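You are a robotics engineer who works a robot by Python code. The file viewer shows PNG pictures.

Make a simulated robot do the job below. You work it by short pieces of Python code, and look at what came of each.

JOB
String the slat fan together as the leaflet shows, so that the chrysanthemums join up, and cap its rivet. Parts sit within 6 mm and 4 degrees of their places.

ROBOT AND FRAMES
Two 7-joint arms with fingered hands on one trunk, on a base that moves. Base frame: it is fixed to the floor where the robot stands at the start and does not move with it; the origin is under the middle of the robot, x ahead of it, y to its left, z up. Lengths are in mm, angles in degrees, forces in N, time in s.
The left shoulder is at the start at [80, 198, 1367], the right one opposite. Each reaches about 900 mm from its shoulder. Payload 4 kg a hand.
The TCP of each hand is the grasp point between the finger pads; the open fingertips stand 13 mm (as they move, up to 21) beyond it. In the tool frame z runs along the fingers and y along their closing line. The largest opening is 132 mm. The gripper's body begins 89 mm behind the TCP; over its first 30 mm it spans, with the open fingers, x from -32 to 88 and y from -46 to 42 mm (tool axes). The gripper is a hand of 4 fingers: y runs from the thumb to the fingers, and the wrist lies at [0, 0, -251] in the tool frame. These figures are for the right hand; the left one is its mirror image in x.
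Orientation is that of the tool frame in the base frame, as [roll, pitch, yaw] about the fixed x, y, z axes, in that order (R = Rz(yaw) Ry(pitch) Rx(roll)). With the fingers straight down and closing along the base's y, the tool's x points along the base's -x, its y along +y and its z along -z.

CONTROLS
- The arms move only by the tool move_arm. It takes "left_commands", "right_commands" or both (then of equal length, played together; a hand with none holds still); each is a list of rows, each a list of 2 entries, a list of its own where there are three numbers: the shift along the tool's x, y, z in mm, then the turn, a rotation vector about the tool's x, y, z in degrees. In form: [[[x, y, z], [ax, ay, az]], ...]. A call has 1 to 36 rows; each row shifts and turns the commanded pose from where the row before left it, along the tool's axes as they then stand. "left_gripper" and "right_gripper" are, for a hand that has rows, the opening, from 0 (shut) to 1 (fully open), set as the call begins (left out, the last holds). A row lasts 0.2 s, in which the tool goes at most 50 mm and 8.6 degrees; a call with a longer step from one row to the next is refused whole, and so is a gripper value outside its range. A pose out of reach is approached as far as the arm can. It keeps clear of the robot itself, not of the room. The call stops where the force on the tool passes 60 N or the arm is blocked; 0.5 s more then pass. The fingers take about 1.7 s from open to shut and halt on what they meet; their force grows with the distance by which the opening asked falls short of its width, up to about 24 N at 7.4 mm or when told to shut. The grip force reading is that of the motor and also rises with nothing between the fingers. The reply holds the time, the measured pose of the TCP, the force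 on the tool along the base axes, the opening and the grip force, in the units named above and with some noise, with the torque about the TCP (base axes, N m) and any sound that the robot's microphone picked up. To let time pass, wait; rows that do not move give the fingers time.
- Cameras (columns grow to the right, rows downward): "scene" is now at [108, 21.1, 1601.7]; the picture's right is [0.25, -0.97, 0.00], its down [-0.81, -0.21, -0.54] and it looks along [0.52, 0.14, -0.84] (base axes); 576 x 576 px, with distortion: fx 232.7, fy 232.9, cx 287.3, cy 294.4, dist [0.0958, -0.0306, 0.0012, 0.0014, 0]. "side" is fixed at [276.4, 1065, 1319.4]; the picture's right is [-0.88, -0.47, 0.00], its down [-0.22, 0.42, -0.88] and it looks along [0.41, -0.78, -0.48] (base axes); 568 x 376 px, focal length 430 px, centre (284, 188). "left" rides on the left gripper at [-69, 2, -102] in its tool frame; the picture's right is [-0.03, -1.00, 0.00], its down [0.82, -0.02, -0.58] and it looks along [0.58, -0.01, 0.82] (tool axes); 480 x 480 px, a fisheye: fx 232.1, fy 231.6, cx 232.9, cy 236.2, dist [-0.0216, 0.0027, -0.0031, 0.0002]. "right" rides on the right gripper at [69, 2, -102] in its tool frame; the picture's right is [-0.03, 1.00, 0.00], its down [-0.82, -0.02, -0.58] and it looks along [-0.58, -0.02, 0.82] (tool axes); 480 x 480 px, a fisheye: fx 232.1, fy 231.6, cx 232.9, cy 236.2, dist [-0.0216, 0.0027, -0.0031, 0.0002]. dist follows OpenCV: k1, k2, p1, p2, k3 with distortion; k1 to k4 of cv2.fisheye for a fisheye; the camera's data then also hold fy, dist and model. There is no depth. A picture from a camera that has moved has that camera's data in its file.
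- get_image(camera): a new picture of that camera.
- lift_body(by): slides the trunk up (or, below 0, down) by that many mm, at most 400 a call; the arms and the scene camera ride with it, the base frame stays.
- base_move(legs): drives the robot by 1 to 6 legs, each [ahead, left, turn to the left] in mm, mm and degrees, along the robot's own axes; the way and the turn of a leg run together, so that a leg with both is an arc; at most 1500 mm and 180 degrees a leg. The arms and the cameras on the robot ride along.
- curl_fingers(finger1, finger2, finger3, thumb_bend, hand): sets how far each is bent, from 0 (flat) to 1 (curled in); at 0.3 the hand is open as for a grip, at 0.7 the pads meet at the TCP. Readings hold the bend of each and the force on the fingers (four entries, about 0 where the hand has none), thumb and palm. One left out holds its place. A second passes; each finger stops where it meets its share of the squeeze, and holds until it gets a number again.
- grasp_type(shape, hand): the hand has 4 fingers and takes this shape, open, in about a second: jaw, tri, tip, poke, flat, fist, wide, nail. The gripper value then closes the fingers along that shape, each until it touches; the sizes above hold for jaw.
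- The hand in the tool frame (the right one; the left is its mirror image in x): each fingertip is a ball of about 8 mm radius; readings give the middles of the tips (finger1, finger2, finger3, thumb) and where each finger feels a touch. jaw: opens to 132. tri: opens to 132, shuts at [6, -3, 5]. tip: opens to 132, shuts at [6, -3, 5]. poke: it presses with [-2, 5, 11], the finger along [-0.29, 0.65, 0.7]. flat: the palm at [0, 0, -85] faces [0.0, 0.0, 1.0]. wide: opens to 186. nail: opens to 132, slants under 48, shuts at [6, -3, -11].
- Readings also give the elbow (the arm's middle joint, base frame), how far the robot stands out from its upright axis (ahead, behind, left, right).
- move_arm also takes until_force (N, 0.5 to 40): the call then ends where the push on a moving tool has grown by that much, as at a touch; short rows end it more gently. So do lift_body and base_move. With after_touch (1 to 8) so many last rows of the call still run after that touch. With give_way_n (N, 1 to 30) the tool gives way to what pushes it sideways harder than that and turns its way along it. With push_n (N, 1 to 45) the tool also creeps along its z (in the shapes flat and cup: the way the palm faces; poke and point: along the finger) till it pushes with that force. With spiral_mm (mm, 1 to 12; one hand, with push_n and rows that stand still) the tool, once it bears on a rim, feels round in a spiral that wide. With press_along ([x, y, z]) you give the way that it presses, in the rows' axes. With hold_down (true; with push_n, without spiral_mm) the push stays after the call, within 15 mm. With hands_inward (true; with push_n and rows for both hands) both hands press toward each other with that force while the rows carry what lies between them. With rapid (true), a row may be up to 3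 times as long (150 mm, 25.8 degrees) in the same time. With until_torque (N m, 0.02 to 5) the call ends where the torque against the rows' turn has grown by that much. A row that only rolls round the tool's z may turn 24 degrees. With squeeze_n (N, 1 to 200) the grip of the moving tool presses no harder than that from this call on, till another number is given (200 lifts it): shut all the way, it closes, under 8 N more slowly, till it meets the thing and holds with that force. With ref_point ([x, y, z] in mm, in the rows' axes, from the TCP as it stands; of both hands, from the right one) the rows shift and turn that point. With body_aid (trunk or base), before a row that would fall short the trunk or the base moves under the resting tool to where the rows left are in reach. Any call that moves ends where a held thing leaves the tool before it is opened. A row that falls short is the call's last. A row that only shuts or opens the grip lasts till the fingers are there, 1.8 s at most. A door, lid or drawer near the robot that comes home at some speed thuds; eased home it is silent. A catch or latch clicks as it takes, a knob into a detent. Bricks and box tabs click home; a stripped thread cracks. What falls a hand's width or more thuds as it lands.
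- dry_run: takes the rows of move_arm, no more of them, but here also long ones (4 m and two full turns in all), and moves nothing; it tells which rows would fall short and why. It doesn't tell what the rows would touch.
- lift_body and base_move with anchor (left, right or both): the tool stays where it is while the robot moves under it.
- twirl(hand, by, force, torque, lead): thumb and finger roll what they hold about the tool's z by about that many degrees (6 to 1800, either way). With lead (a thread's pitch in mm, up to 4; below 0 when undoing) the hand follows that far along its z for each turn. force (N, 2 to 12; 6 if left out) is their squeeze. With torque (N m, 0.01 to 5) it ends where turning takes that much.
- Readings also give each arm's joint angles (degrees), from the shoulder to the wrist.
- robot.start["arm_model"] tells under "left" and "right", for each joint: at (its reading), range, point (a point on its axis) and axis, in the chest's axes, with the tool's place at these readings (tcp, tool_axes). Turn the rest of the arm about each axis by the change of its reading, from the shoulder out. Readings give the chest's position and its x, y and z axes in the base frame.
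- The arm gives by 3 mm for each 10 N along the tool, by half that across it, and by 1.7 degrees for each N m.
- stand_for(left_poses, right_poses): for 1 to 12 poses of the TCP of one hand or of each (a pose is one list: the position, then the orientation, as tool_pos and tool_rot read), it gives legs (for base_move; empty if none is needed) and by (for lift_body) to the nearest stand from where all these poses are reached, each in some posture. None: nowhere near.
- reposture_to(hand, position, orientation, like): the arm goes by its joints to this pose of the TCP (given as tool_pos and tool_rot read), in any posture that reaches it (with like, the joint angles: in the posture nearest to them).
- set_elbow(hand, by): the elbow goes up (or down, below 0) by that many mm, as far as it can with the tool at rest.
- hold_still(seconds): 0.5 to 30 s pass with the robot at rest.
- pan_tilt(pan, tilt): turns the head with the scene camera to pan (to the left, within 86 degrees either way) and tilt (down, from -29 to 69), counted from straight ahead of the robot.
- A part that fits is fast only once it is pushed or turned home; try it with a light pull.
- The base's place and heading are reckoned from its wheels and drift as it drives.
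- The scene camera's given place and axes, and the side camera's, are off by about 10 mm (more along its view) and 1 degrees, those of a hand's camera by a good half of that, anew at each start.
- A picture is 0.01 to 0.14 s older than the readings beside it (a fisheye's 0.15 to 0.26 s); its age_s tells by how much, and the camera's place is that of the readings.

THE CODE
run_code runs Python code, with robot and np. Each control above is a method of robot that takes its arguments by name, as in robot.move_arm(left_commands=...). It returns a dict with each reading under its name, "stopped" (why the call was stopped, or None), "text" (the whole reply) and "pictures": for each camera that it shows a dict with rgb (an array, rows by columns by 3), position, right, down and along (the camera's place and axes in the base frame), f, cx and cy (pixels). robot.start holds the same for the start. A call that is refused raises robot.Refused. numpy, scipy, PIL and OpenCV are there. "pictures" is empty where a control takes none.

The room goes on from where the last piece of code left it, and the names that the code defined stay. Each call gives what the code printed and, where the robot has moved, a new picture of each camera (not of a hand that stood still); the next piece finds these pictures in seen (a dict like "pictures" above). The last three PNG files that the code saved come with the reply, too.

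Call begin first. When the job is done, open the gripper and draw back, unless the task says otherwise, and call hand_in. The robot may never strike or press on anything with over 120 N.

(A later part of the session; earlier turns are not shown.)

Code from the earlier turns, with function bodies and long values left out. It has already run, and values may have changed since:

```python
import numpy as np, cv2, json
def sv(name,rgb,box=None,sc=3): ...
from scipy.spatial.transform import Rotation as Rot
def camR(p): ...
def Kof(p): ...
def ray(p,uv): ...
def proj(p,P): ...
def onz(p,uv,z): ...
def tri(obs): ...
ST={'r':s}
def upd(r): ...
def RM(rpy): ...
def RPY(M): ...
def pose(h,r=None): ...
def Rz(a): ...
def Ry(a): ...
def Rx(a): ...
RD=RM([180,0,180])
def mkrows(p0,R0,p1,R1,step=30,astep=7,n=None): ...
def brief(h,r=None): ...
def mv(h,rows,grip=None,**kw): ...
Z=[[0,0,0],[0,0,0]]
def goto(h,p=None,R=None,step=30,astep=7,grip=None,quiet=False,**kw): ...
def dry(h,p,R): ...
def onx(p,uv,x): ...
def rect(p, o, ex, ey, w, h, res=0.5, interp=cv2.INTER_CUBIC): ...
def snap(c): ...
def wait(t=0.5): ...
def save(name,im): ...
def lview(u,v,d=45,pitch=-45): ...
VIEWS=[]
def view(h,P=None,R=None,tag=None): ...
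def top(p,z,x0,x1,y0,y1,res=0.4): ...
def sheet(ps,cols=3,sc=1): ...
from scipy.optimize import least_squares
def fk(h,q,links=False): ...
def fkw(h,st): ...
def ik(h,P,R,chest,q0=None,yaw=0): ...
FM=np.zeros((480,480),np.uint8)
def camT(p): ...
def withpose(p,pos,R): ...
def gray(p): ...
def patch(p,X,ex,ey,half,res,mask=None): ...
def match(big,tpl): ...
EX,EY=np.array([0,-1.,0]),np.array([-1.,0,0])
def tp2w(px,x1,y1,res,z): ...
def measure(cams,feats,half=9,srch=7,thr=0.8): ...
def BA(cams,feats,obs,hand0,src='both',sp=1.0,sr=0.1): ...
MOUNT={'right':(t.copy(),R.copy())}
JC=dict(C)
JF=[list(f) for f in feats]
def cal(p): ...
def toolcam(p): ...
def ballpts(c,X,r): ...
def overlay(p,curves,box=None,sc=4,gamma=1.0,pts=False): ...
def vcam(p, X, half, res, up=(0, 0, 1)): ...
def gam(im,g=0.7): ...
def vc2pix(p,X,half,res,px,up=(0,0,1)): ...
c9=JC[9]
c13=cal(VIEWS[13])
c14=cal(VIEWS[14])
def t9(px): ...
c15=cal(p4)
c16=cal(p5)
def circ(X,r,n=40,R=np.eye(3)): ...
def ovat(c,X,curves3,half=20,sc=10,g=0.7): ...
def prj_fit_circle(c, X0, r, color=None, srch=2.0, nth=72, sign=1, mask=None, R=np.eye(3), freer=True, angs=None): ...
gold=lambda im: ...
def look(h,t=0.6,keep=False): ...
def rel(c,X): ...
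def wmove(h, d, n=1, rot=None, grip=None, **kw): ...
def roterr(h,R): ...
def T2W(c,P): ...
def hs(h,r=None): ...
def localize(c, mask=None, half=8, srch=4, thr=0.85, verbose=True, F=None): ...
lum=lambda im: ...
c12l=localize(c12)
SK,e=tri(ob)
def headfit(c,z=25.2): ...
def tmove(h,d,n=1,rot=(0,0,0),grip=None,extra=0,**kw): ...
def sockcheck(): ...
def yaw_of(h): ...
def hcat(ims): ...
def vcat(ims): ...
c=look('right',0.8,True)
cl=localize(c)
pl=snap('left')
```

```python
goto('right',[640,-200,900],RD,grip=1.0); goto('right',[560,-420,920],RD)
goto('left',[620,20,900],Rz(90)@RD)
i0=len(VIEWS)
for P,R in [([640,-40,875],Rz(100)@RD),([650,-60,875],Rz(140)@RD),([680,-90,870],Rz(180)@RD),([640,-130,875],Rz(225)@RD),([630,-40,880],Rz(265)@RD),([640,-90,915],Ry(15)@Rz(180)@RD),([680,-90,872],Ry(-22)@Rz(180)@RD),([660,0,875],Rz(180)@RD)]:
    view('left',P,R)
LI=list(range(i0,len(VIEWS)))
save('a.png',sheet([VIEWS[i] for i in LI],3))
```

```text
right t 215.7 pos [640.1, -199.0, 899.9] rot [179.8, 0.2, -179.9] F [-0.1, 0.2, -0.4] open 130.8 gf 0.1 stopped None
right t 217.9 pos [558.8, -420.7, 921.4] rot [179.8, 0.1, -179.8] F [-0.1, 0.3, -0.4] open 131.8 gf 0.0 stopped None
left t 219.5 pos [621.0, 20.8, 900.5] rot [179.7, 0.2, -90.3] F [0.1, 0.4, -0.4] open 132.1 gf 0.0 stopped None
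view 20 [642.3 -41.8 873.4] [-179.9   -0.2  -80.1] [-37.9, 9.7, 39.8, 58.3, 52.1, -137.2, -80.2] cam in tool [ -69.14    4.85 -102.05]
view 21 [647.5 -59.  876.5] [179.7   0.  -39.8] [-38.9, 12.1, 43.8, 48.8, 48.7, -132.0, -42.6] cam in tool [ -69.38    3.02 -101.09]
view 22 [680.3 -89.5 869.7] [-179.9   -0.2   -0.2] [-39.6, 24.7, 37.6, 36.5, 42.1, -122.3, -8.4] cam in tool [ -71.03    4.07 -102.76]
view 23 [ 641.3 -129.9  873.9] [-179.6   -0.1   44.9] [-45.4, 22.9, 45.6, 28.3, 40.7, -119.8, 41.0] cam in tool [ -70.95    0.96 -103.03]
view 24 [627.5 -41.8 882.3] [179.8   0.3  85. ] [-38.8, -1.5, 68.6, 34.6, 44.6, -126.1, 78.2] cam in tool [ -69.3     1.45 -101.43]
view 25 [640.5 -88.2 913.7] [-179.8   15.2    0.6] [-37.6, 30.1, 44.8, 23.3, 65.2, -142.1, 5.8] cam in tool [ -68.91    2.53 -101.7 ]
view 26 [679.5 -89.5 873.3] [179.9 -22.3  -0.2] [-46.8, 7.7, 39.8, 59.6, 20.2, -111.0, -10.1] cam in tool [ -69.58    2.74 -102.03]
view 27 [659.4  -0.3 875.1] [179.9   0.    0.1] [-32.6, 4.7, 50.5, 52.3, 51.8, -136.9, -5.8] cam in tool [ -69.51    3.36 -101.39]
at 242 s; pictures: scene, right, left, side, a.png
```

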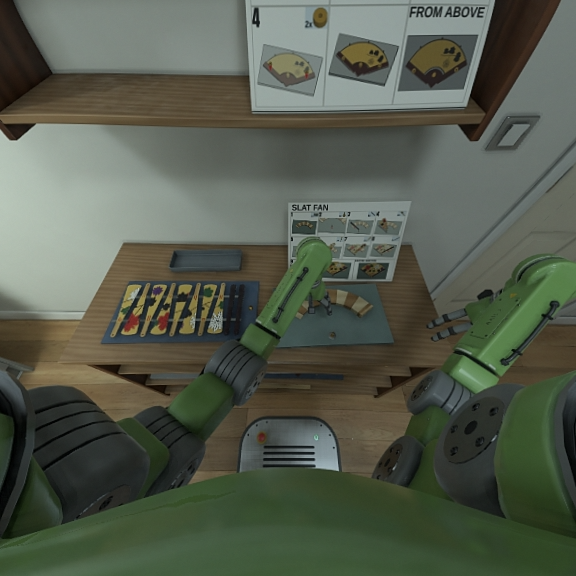

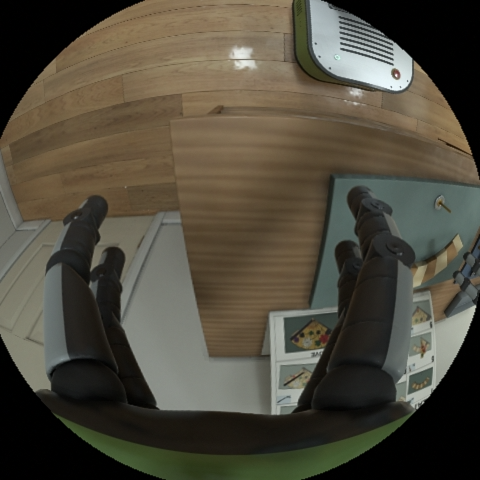

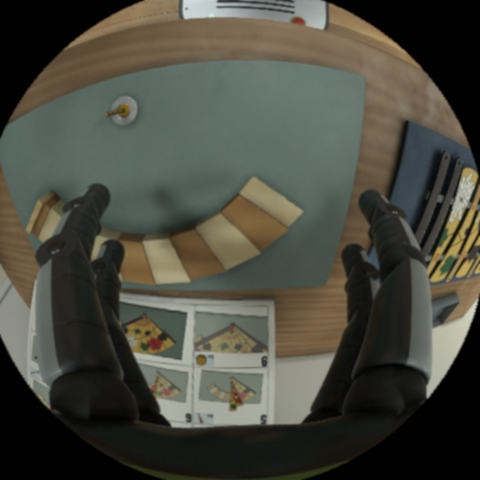

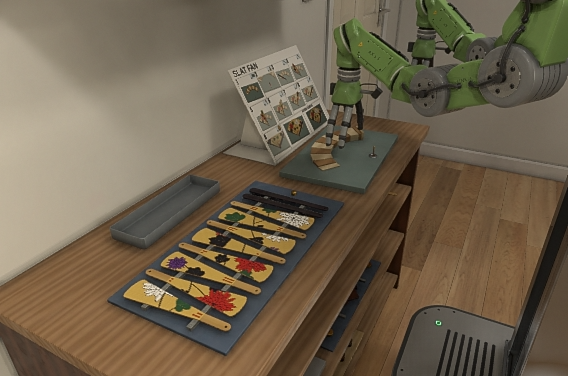

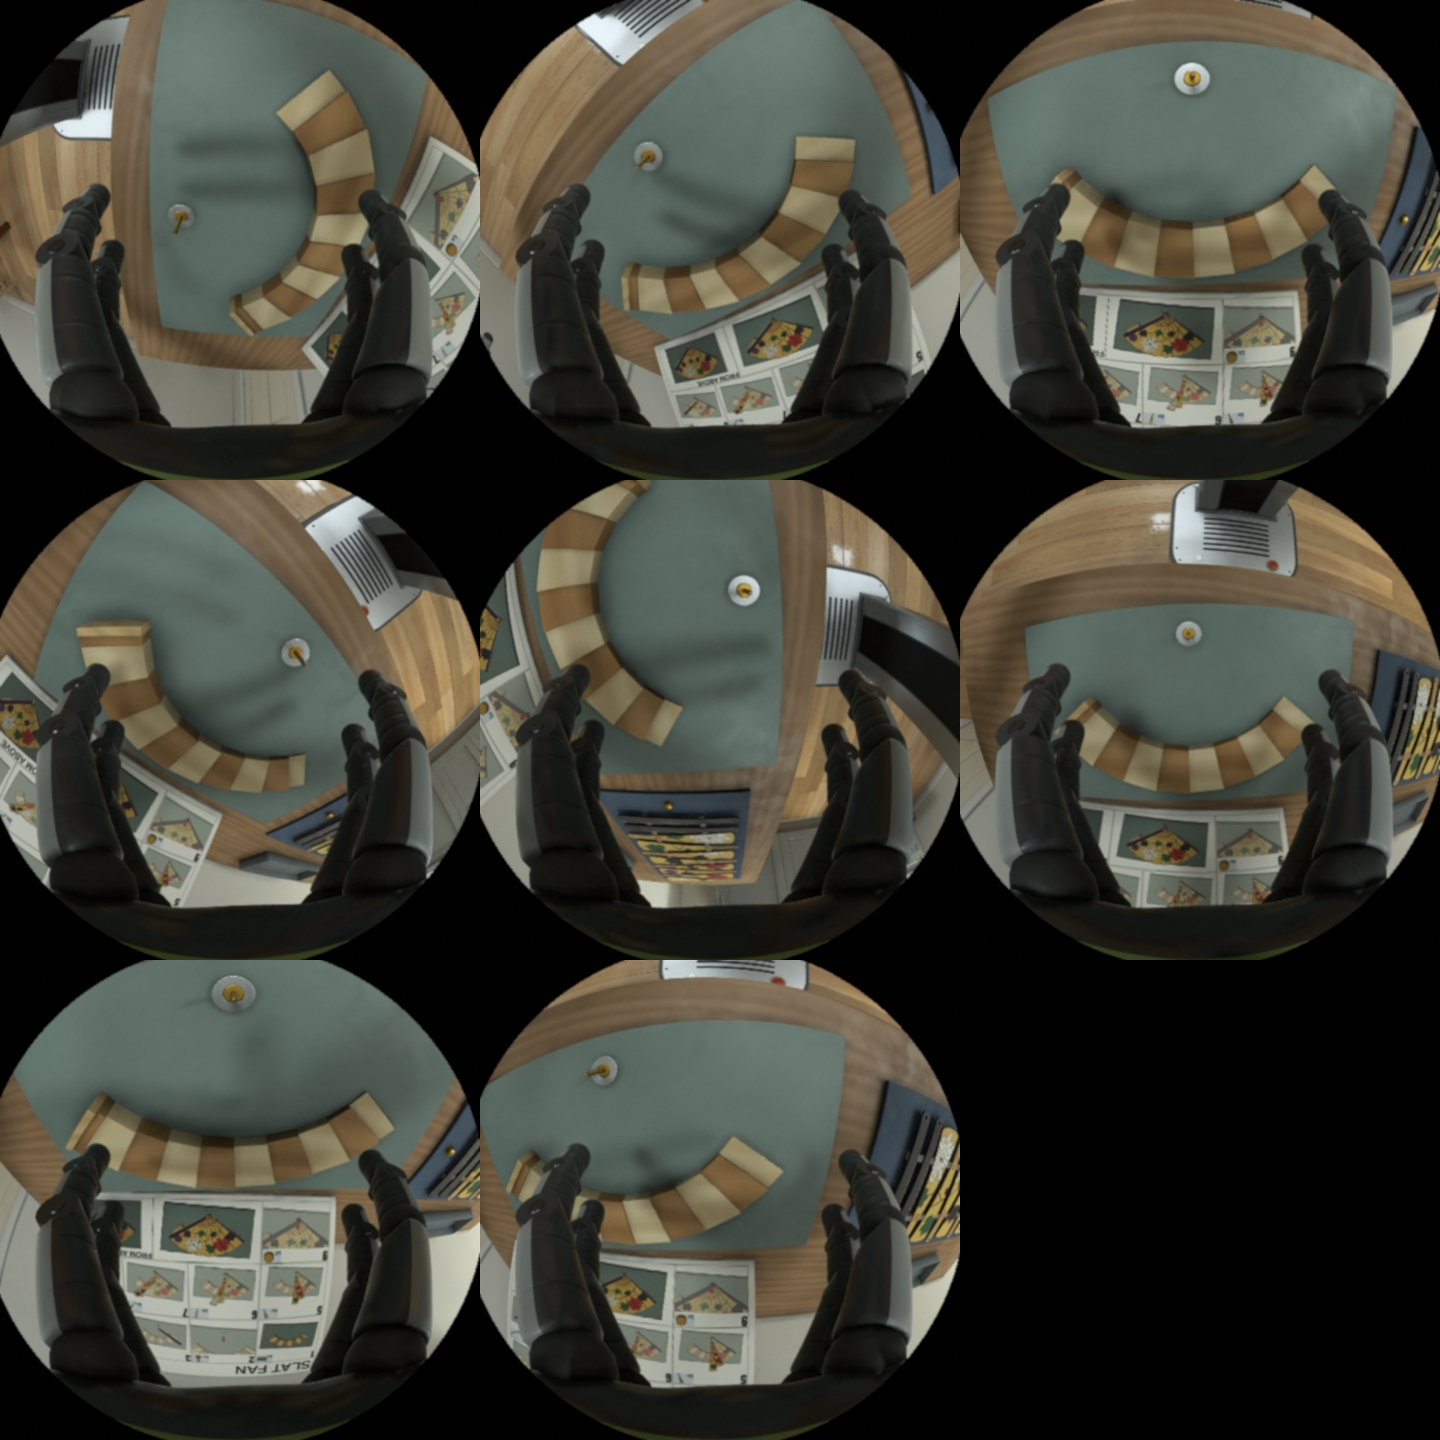

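```python
FML=np.zeros((480,480),np.uint8); cv2.circle(FML,(233,236),243,1,-1)
cv2.fillPoly(FML,[np.array([(78,178),(114,178),(114,232),(128,240),(133,330),(172,418),(298,418),(335,330),(338,238),(355,232),(355,184),(385,184),(436,240),(436,400),(479,400),(479,479),(0,479),(0,385),(32,380),(32,245)])],0)
tL0=np.mean([camT(VIEWS[i])[0] for i in LI],0); RL0=Rot.from_matrix([camT(VIEWS[i])[1] for i in LI]).mean().as_matrix()
MOUNT['left']=(tL0,RL0)
def lobs(c,srch,mask):
    out=[]
    for k,(X,ex,ey,ref) in enumerate(JF):
        if k==0: continue
        tpl=patch(JC[ref],X,ex,ey,9,0.5,FM)
        if tpl is None or patch(c,X,ex,ey,9,0.5,mask) is None: continue
        big=patch(c,X,ex,ey,9+srch,0.5)
        if big is None: continue
        d,sc=match(big,cv2.GaussianBlur(tpl,(0,0),1.2))
        if d is not None and sc>0.85: out.append((X,proj(c,X+0.5*(d[0]*ex+d[1]*ey))[0]))
    X,r_,n,e=prj_fit_circle(c,SK,13,lum,srch*0.7,sign=1,freer=False)
    if e<0.3: out+= [(SK,proj(c,X)[0])]*3
    return out
CL={i:cal(VIEWS[i]) for i in LI}
for it,sr in enumerate((8,4,3)):
    O={i:lobs(CL[i],sr,FML) for i in LI}
    def unp(x):
        t=tL0+x[:3]; R=RL0@Rot.from_rotvec(x[3:6],degrees=True).as_matrix(); C={}
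        for n,i in enumerate(LI):
            d=x[6+6*n:12+6*n]; v=VIEWS[i]; tR=Rot.from_rotvec(d[3:],degrees=True).as_matrix()@v['tR']; tp=v['tp']+d[:3]
            C[i]=withpose(v,tp+tR@t,tR@R)
        return t,R,C
    def f(x):
        t,R,C=unp(x); d=x[6:].reshape(-1,6)
        return np.concatenate([(proj(C[i],[o[0] for o in O[i]])-[o[1] for o in O[i]]).ravel()/0.25 for i in LI]+[d[:,:3].ravel()/0.8,d[:,3:].ravel()/0.1])
    o=least_squares(f,np.zeros(6+6*len(LI)),loss='soft_l1',f_scale=2); t,R,CL=unp(o.x)
    print([len(O[i]) for i in LI],t,o.x[3:6],np.median(np.abs(o.fun))*0.25)
print(o.x[6:].reshape(-1,6)); MOUNT['left']=(t,R)
p=VIEWS[LI[2]]; c=toolcam(p)
cur=[ballpts(c,np.array(x),8) for x in [[-18,74,5],[18,74,5],[18,-74,5],[-18,-74,5]]]
save('a.png',np.hstack([overlay(p,cur,(60,170,150,290),7,0.6),overlay(p,cur,(320,170,410,290),7,0.6)]))
```

```text
[15, 24, 43, 19, 11, 38, 49, 33] [-64.15   2.97 -97.12] [0.38 0.24 0.18] 0.09274578786161669
[18, 24, 41, 17, 11, 34, 49, 32] [-64.21   3.11 -96.98] [0.35 0.28 0.19] 0.10056448375030413
[18, 24, 41, 17, 11, 34, 49, 32] [-64.21   3.08 -96.99] [0.35 0.27 0.19] 0.09638742312696133
[[-1.34  0.82  0.78  0.04  0.06  0.14]
 [ 0.45  0.2  -0.67  0.08 -0.    0.02]
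 [-1.   -0.25 -0.15  0.02 -0.01  0.02]
 [-0.82  0.66  0.46 -0.03 -0.04 -0.  ]
 [ 0.61  0.82 -0.51 -0.01 -0.05 -0.06]
 [ 0.09  0.27  0.68  0.01 -0.09 -0.1 ]
 [ 0.87 -0.26 -0.42  0.01 -0.08  0.03]
 [ 0.38  0.24  0.14  0.01  0.08 -0.04]]
at 242 s; pictures: a.png
```

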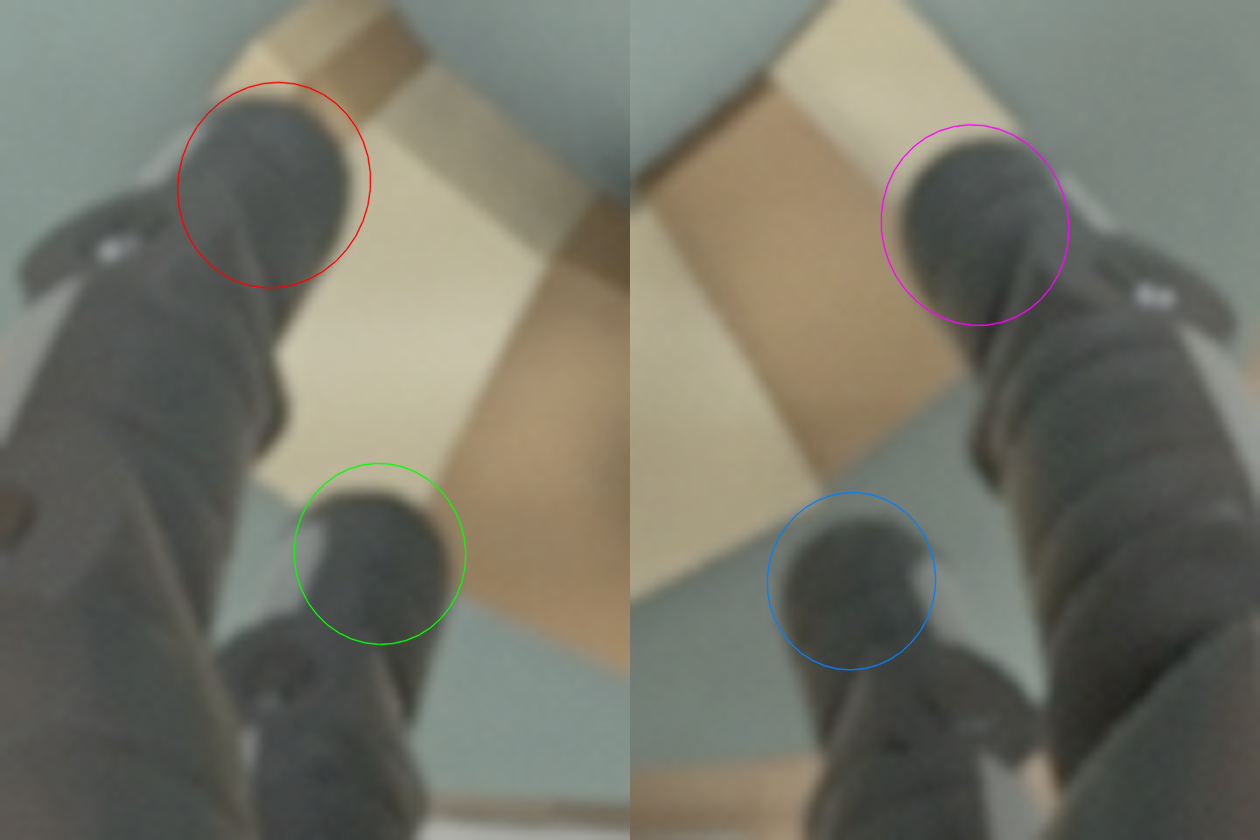

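```python
def polar(c,zf,a0=68,a1=-64,r0=100,r1=200,da=0.1,dr=0.25):
    a,r=np.meshgrid(np.arange(a0,a1,-da),np.arange(r1,r0,-dr))
    P=np.stack([SK[0]+r*np.cos(np.radians(a)),SK[1]+r*np.sin(np.radians(a)),zf(a)],-1)
    uv=proj(c,P.reshape(-1,3)).reshape(a.shape+(2,)).astype(np.float32)
    return cv2.remap(c['rgb'],uv[...,0],uv[...,1],cv2.INTER_CUBIC)
zf=lambda a:785.7+np.clip((58-a)/13.3*2.2+1,0,24)
ims=[]
for k in (JC[0],CL[26],c12l):
    im=np.ascontiguousarray(polar(k,zf))
    for a in range(-60,70,10): cv2.line(im,(int((68-a)*10),0),(int((68-a)*10),12),(255,0,0),1); cv2.putText(im,str(a),(int((68-a)*10)+2,22),0,0.4,(255,0,0))
    for r in range(110,200,10): cv2.putText(im,'-'+str(r),(0,int((200-r)*4)+4),0,0.4,(255,0,0))
    ims.append(im)
save('a.png',vcat(ims))
```

```text
at 242 s; pictures: a.png
```

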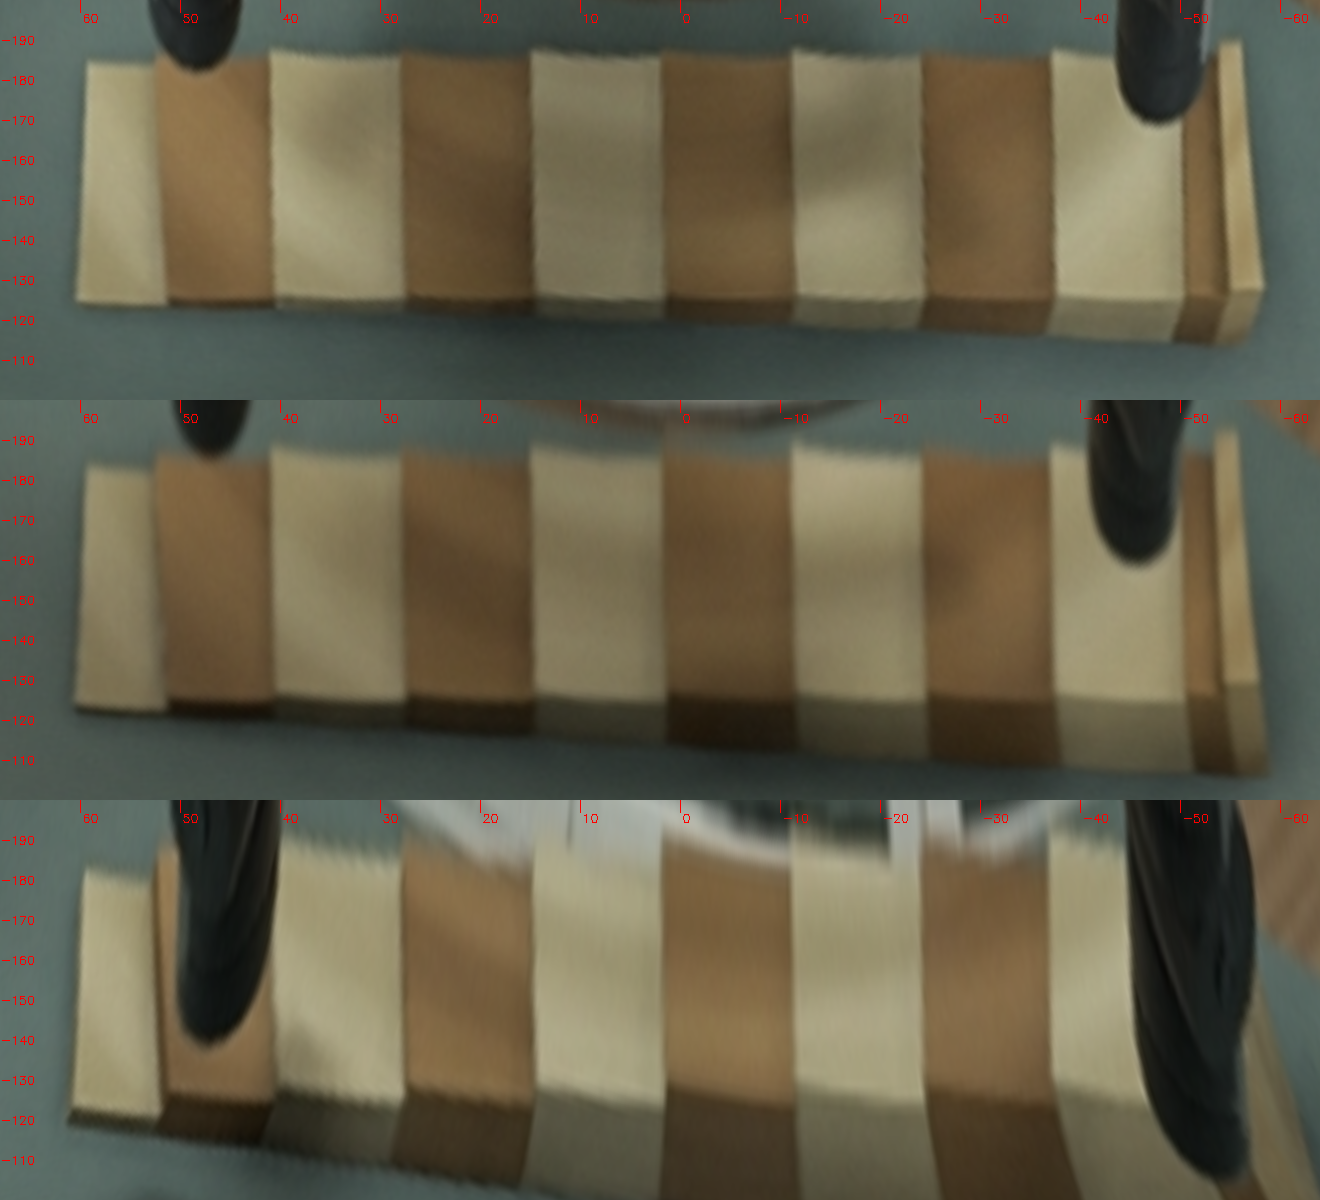

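```python
def corr_z(ca,cb,X,half,zs):
    out=[]
    for z in zs:
        Y=np.array([X[0],X[1],z]); a=patch(ca,Y,EX,EY,half,0.5); b=patch(cb,Y,EX,EY,half+3,0.5)
        if a is None or b is None: return None
        d,sc=match(b,a); out.append((z,None if d is None else (d*0.5).round(2).tolist(),round(sc,2)))
    return out
cA,cB=cal(VIEWS[10]),cal(VIEWS[11])
print(corr_z(c9,c15,[650,310],14,[774,776,778])); print(corr_z(c9,c13,[650,310],14,[774,776,778])); print(corr_z(c9,c16,[650,310],14,[774,776,778]))
print(corr_z(cA,cB,[760,465],14,[774,776,778])); print(corr_z(cA,cB,[800,560],14,[774,776,778]))
def grid(im,x1,y1,res,step=20):
    im=np.ascontiguousarray(im)
    for x in range(int(x1//step*step),int(x1-im.shape[0]*res),-step): cv2.putText(im,'-%d'%x,(0,int((x1-x)/res)+4),0,0.4,(255,60,60))
    for y in range(int(y1//step*step),int(y1-im.shape[1]*res),-step): u=int((y1-y)/res); cv2.line(im,(u,0),(u,10),(255,60,60)); cv2.putText(im,'%d'%y,(u+2,20),0,0.4,(255,60,60))
    return im
save('a.png',grid(gam(top(cB,776,590,850,220,500,0.22)),850,500,0.22))
save('b.png',hcat([gam(vcam(c14,[690,260,775],45,0.15)),gam(vcam(c16,[660,260,775],45,0.15))]))
```

```text
[(774, None, 0), (776, None, 0), (778, None, 0)]
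[(774, None, 0), (776, [-2.71, -1.46], 0.97), (778, [-1.76, -0.12], 0.96)]
[(774, [-2.15, 0.4], 0.96), (776, [-1.23, 0.27], 0.95), (778, [-0.31, 0.13], 0.94)]
[(774, None, 0), (776, None, 0), (778, [-2.29, 1.35], 0.77)]
[(774, None, 0), (776, None, 0), (778, [-2.61, 1.28], 0.99)]
at 242 s; pictures: a.png, b.png
```

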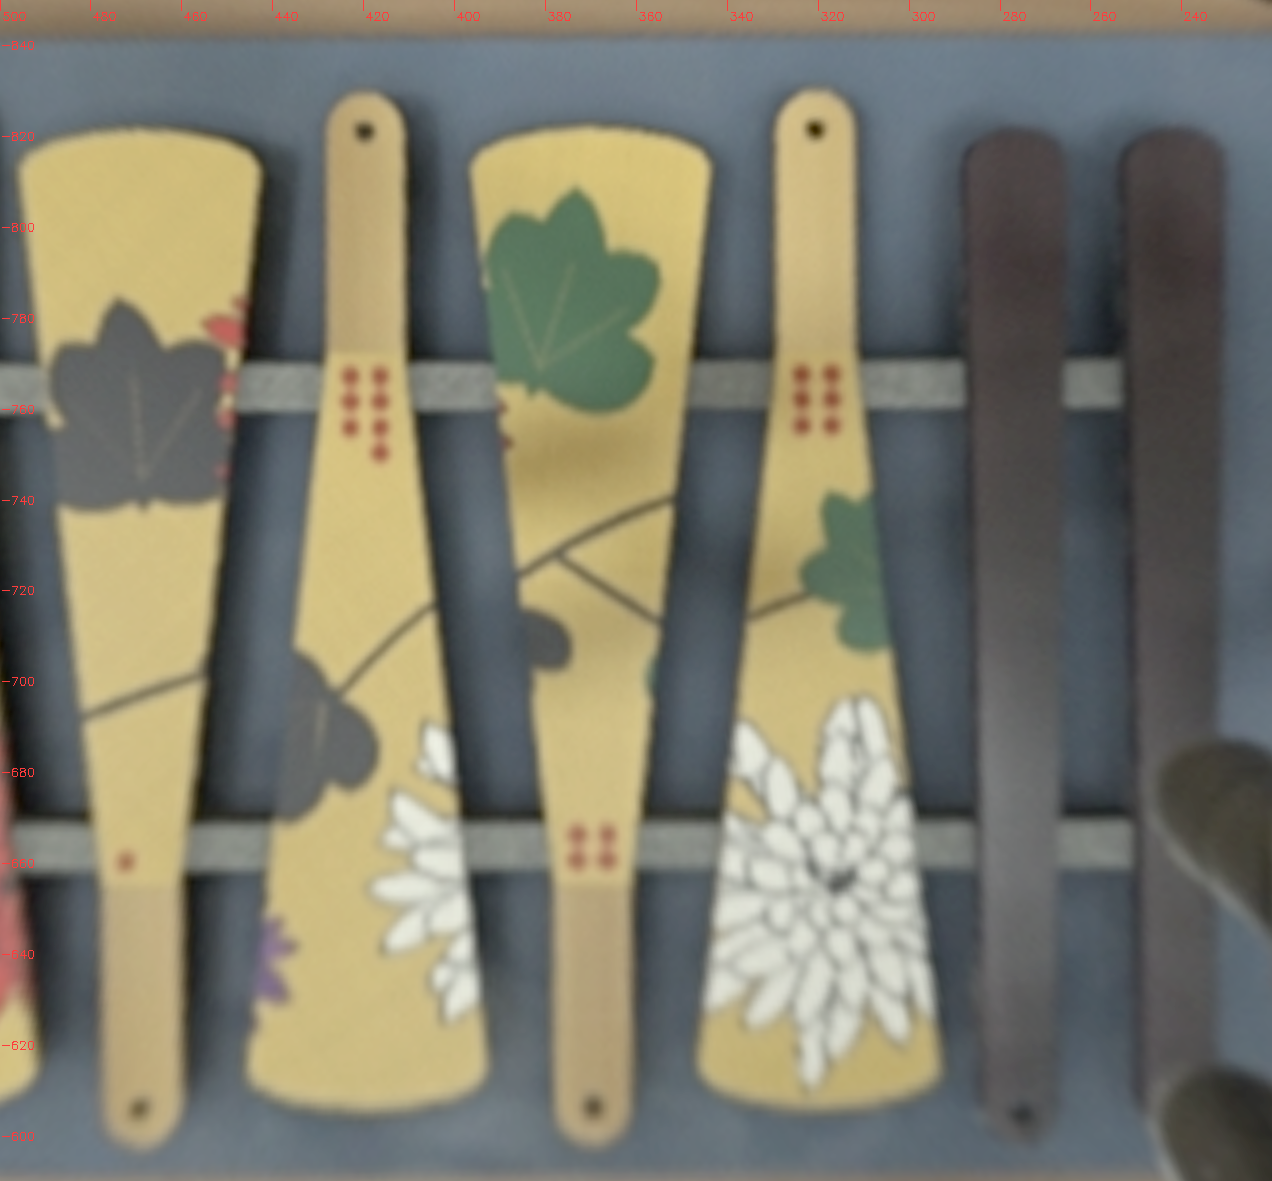

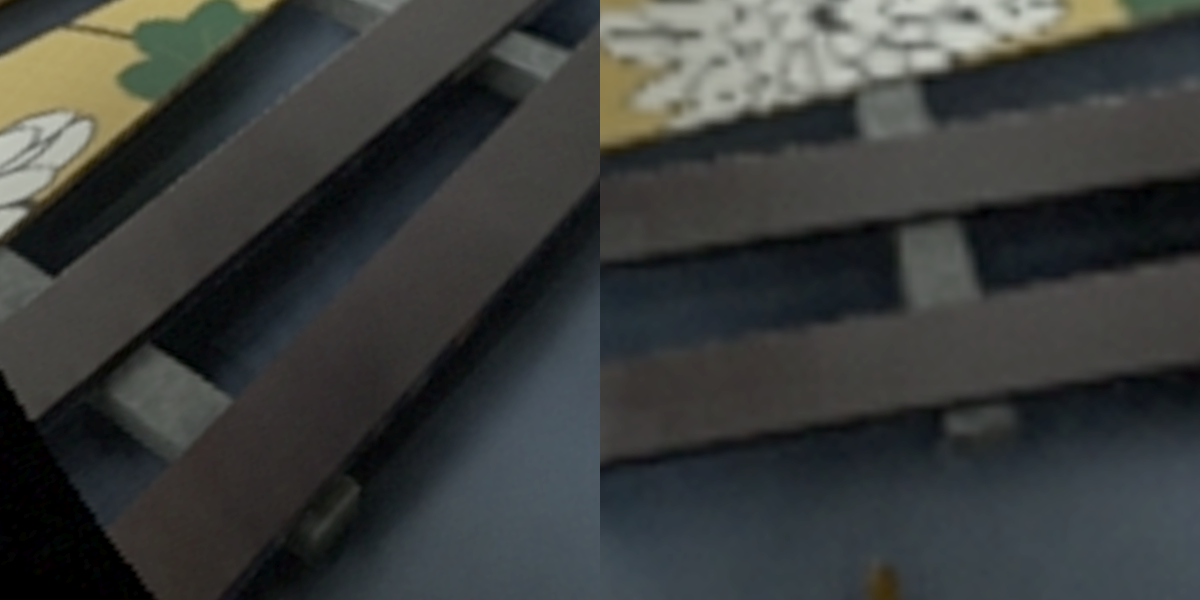

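```python
goto('left',[660,100,885],Rz(90)@RD,grip=22/132)
RO=Rx(45)@Rz(90)@RD
print(dry('right',[660,-200,900],RO))
goto('right',[640,-250,920],Rz(60)@RD); goto('right',[660,-150,900],RO); print(dry('right',[660,10,880],RO))
goto('right',[660,10,880],RO,step=15)
c=look('right',1.0); print(c['st']['left_fingertips'],c['st']['left_opening'],c['st']['left_bend']); lp,lR=pose('left'); print(lp,RPY(lR))
def prof(c,lp,lR,x=18):
    im=rect(c,lp+lR@[x,60,-60],-lR[:,1],lR[:,2],120,85,0.1); im=np.ascontiguousarray(gam(im,0.6))
    for ft in c['st']['left_fingertips']:
        if ft[0]*x>0: cv2.circle(im,(int((60-ft[1])*10),int((ft[2]+60)*10)),80,(255,0,0),1)
    return im
save('a.png',prof(c,lp,lR))
```

```text
left t 245.2 pos [660.6, 100.5, 885.1] rot [179.9, 0.2, -90.2] F [0.4, -0.5, -1.0] open 22.3 gf 0.2 stopped None
every row is in reach
right fingertips at the last pose, as now bent (base frame): [[587.0, -207.0, 884.0], [587.0, -181.0, 909.0], [735.0, -181.0, 908.0], [735.0, -207.0, 883.0]]
right t 247.6 pos [639.6, -248.0, 918.5] rot [179.7, -0.1, -119.9] F [-0.1, -0.1, -0.1] open 131.8 gf 0.0 stopped None
right t 250.3 pos [661.0, -149.7, 900.2] rot [-180.0, 44.7, -90.2] F [0.5, -0.3, -0.2] open 131.8 gf 0.0 stopped None
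right hand would fall short: row 2, 3 (row 2: joint 5 at its end (1 is at the shoulder); short by 15.0 mm and 0.0 degrees; another posture of the arm reaches the last pose; with body_aid the robot looks for a place from which the rows are in reach)
right fingertips at the last pose, as now bent (base frame): [[586.0, 0.0, 865.0], [586.0, 26.0, 891.0], [734.0, 26.0, 891.0], [734.0, 1.0, 865.0]]
right t 252.2 pos [661.8, -59.0, 890.7] rot [179.9, 45.1, -90.0] F [0.5, -0.2, 0.9] open 131.8 gf 0.0 stopped None
[[-18.4, 19.0, 5.0], [18.2, 18.5, 4.7], [18.1, -18.6, 4.0], [-17.9, -19.0, 4.9]] 22.3 [0.64, 0.64, 0.64, 0.63]
[660.8 100.7 885.1] [179.9   0.3 -90. ]
at 253 s; pictures: scene, right, left, side, a.png
```

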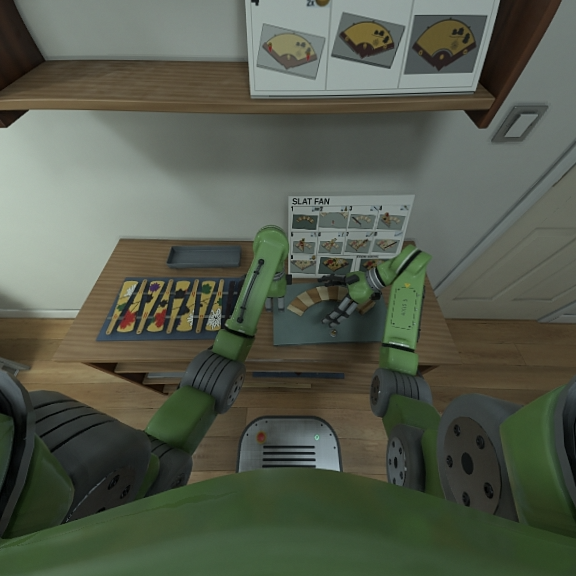

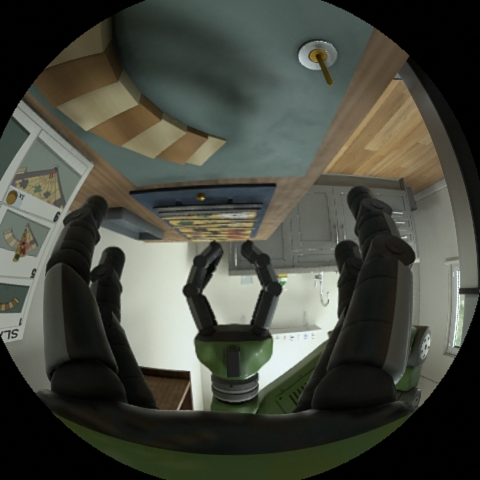

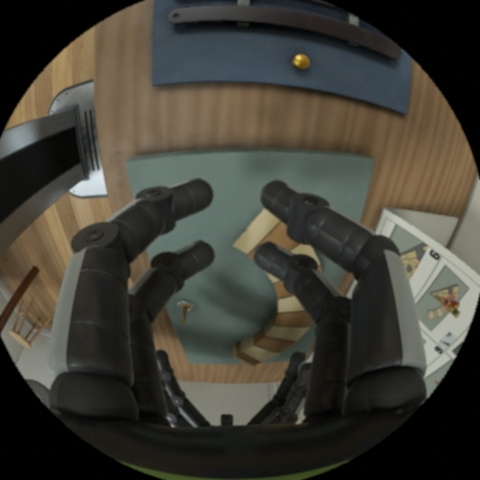

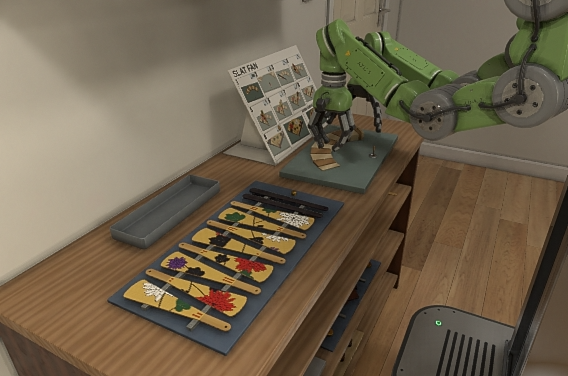

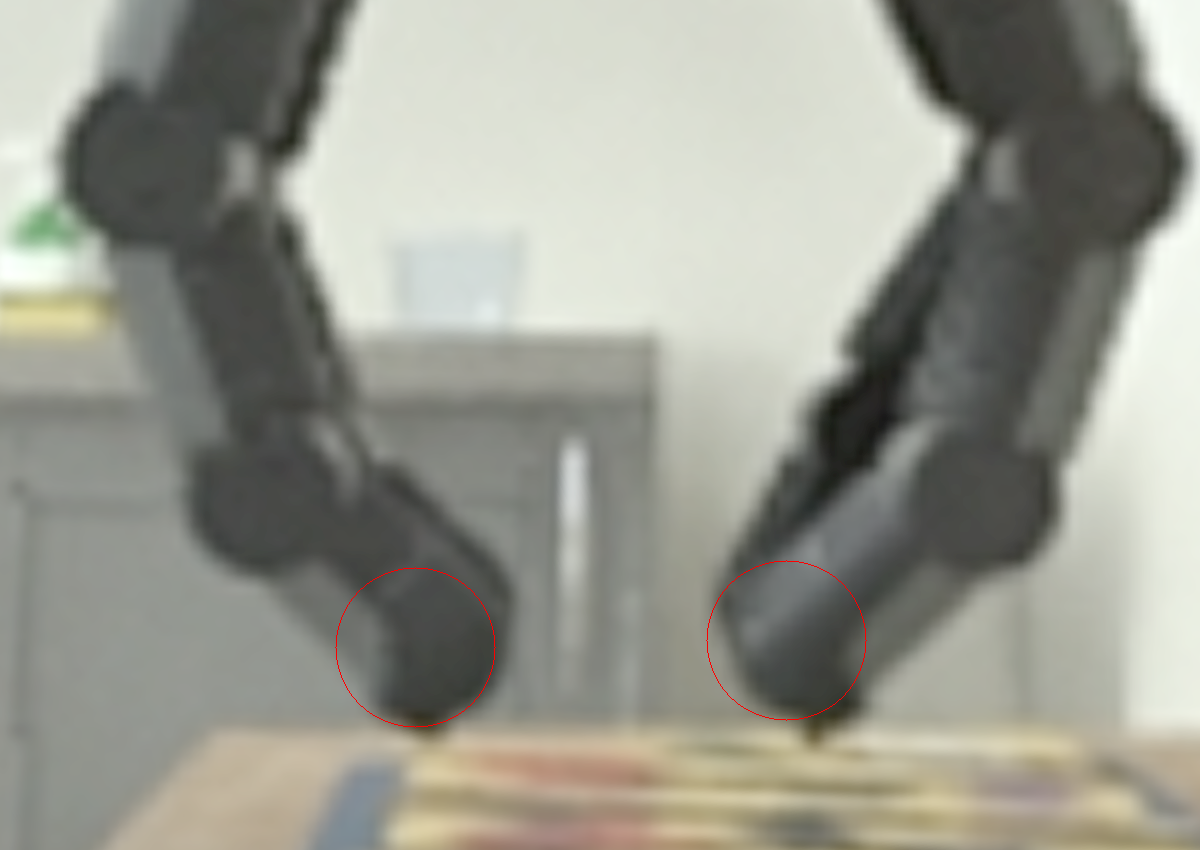

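```python
r=wmove('right',[0,-10,10],1); brief('right'); print(r['right_joint angles'],r['chest position'])
for yaw in (30,45,60,75):
  for tilt in (20,30,40):
    R=Rz(yaw)@Ry(-tilt)@RD; P=np.array([601,-93,845])-100*Rz(yaw)[:,0]
    q,e=ik('right',P,R,np.array([181,60,1300]),r['right_joint angles']); print(yaw,tilt,P,q.round(0),round(e,1),'cam',P+R@MOUNT['right'][0])
```

```text
right t 253.7 pos [662.2, -69.6, 900.7] rot [179.9, 45.1, -90.1] F [-0.6, -0.4, 0.6] open 131.8 gf 0.0 stopped None
[15.2, -1.8, 36.4, 78.3, 161.6, 157.3, -61.4] [182.1, 57.9, 1279.9]
30 20 [ 514.4 -143.   845. ] [ 15. -38.  24. 127. 152. 122.   7.] 0.0 cam [ 425.76 -187.9   915.9 ]
30 30 [ 514.4 -143.   845. ] [ 23. -22. -12. 147. 164. 115.   4.] 7.1 cam [ 416.4  -193.3   897.59]
30 40 [ 514.4 -143.   845. ] [ 26. -21. -11. 147. 164. 121.  -1.] 44.3 cam [ 409.94 -197.03  877.69]
45 20 [ 530.29 -163.71  845.  ] [ 22. -33.  29. 118. 150. 134. -20.] 0.0 cam [ 456.29 -230.02  915.9 ]
45 30 [ 530.29 -163.71  845.  ] [ 32. -31.  20. 122. 164. 128. -24.] 0.0 cam [ 448.65 -237.66  897.59]
45 40 [ 530.29 -163.71  845.  ] [ 41. -11. -12. 137. 164. 141. -37.] 23.5 cam [ 443.38 -242.94  877.69]
60 20 [ 551.  -179.6  845. ] [ 25. -27.  35. 107. 144. 144. -44.] 0.0 cam [ 496.69 -262.8   915.9 ]
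60 30 [ 551.  -179.6  845. ] [ 33. -27.  32. 106. 157. 142. -47.] 0.0 cam [ 491.28 -272.16  897.59]
60 40 [ 551.  -179.6  845. ] [ 41. -15.  10. 115. 164. 146. -54.] 0.0 cam [ 487.55 -278.62  877.69]
75 20 [ 575.12 -189.59  845.  ] [ 25. -23.  43.  92. 139. 151. -64.] 0.0 cam [ 544.19 -284.02  915.9 ]
75 30 [ 575.12 -189.59  845.  ] [ 31. -20.  40.  89. 148. 153. -68.] 0.0 cam [ 541.39 -294.45  897.59]
75 40 [ 575.12 -189.59  845.  ] [ 37. -18.  38.  85. 155. 155. -73.] 0.0 cam [ 539.46 -301.66  877.69]
at 254 s; pictures: scene, right, side
```

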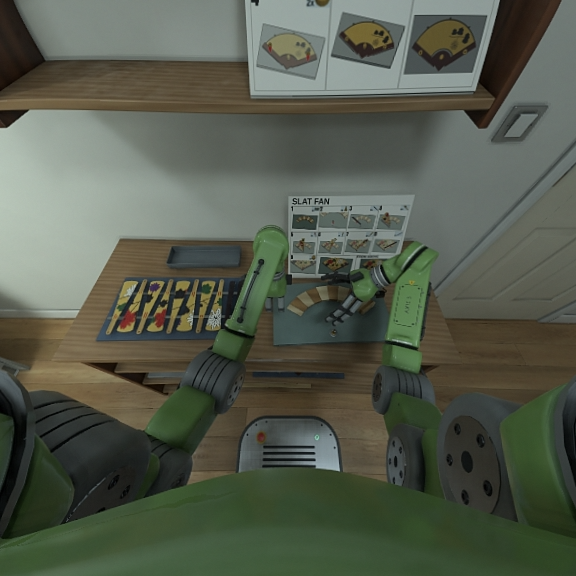

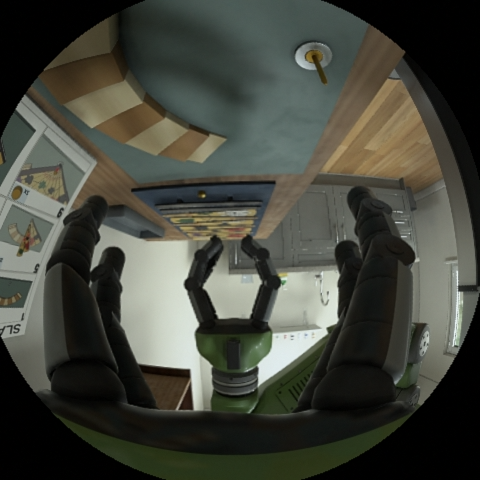

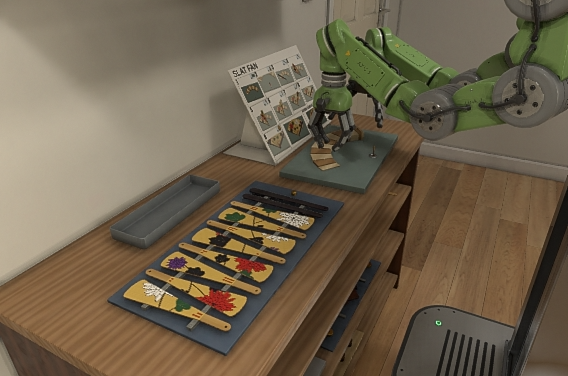

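```python
ROBS=Rz(60)@Ry(-30)@RD; POBS=np.array([551,-182,852.])
goto('right',[600,-220,900],ROBS); goto('right',POBS,ROBS,step=15); print(ST['r']['right_joint angles'],ST['r']['right_elbow'])
RP=Rz(180)@RD
goto('left',[690,200,880],RP)
TI=[]
for P in ([700,243,835],[760,290,835],[690,340,835],[730,410,835]):
    view('left',P,RP); TI.append(len(VIEWS)-1)
save('a.png',sheet([VIEWS[i] for i in TI],2,1.4))
```

```text
right t 255.5 pos [597.1, -220.0, 901.2] rot [-179.7, 30.2, -119.8] F [-0.4, -0.3, -0.8] open 131.8 gf 0.2 stopped None
right t 257.3 pos [551.8, -182.7, 851.4] rot [179.6, 29.9, -120.1] F [0.5, -0.5, -0.7] open 131.8 gf 0.0 stopped None
[33.7, -29.5, 38.6, 103.8, 153.9, 145.9, -49.5] [241.0, -127.7, 983.0]
left t 260.7 pos [691.5, 200.1, 878.3] rot [179.6, 0.3, -0.5] F [-0.3, 0.0, -0.1] open 22.3 gf 0.1 stopped None
view 28 [699.9 242.5 835.1] [-179.7   -0.3    0.5] [-2.2, -6.8, 57.9, 51.2, 45.1, -127.6, -42.1] cam in tool [ -69.8     2.36 -101.38]
view 29 [761.3 288.8 833.9] [179.8  -0.2   0. ] [3.6, 11.2, 46.4, 40.8, 42.0, -121.5, -52.0] cam in tool [ -70.25    3.55 -101.53]
view 30 [690.4 341.2 836.6] [180.    0.3   0. ] [11.0, -6.6, 57.8, 51.4, 46.5, -129.1, -54.7] cam in tool [ -70.74    2.7  -102.33]
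view 31 [729.7 411.  834.1] [180.   -0.1   0. ] [18.1, 9.5, 47.1, 42.8, 42.8, -123.0, -65.6] cam in tool [ -68.82    1.5  -102.72]
at 269 s; pictures: scene, right, left, side, a.png
```

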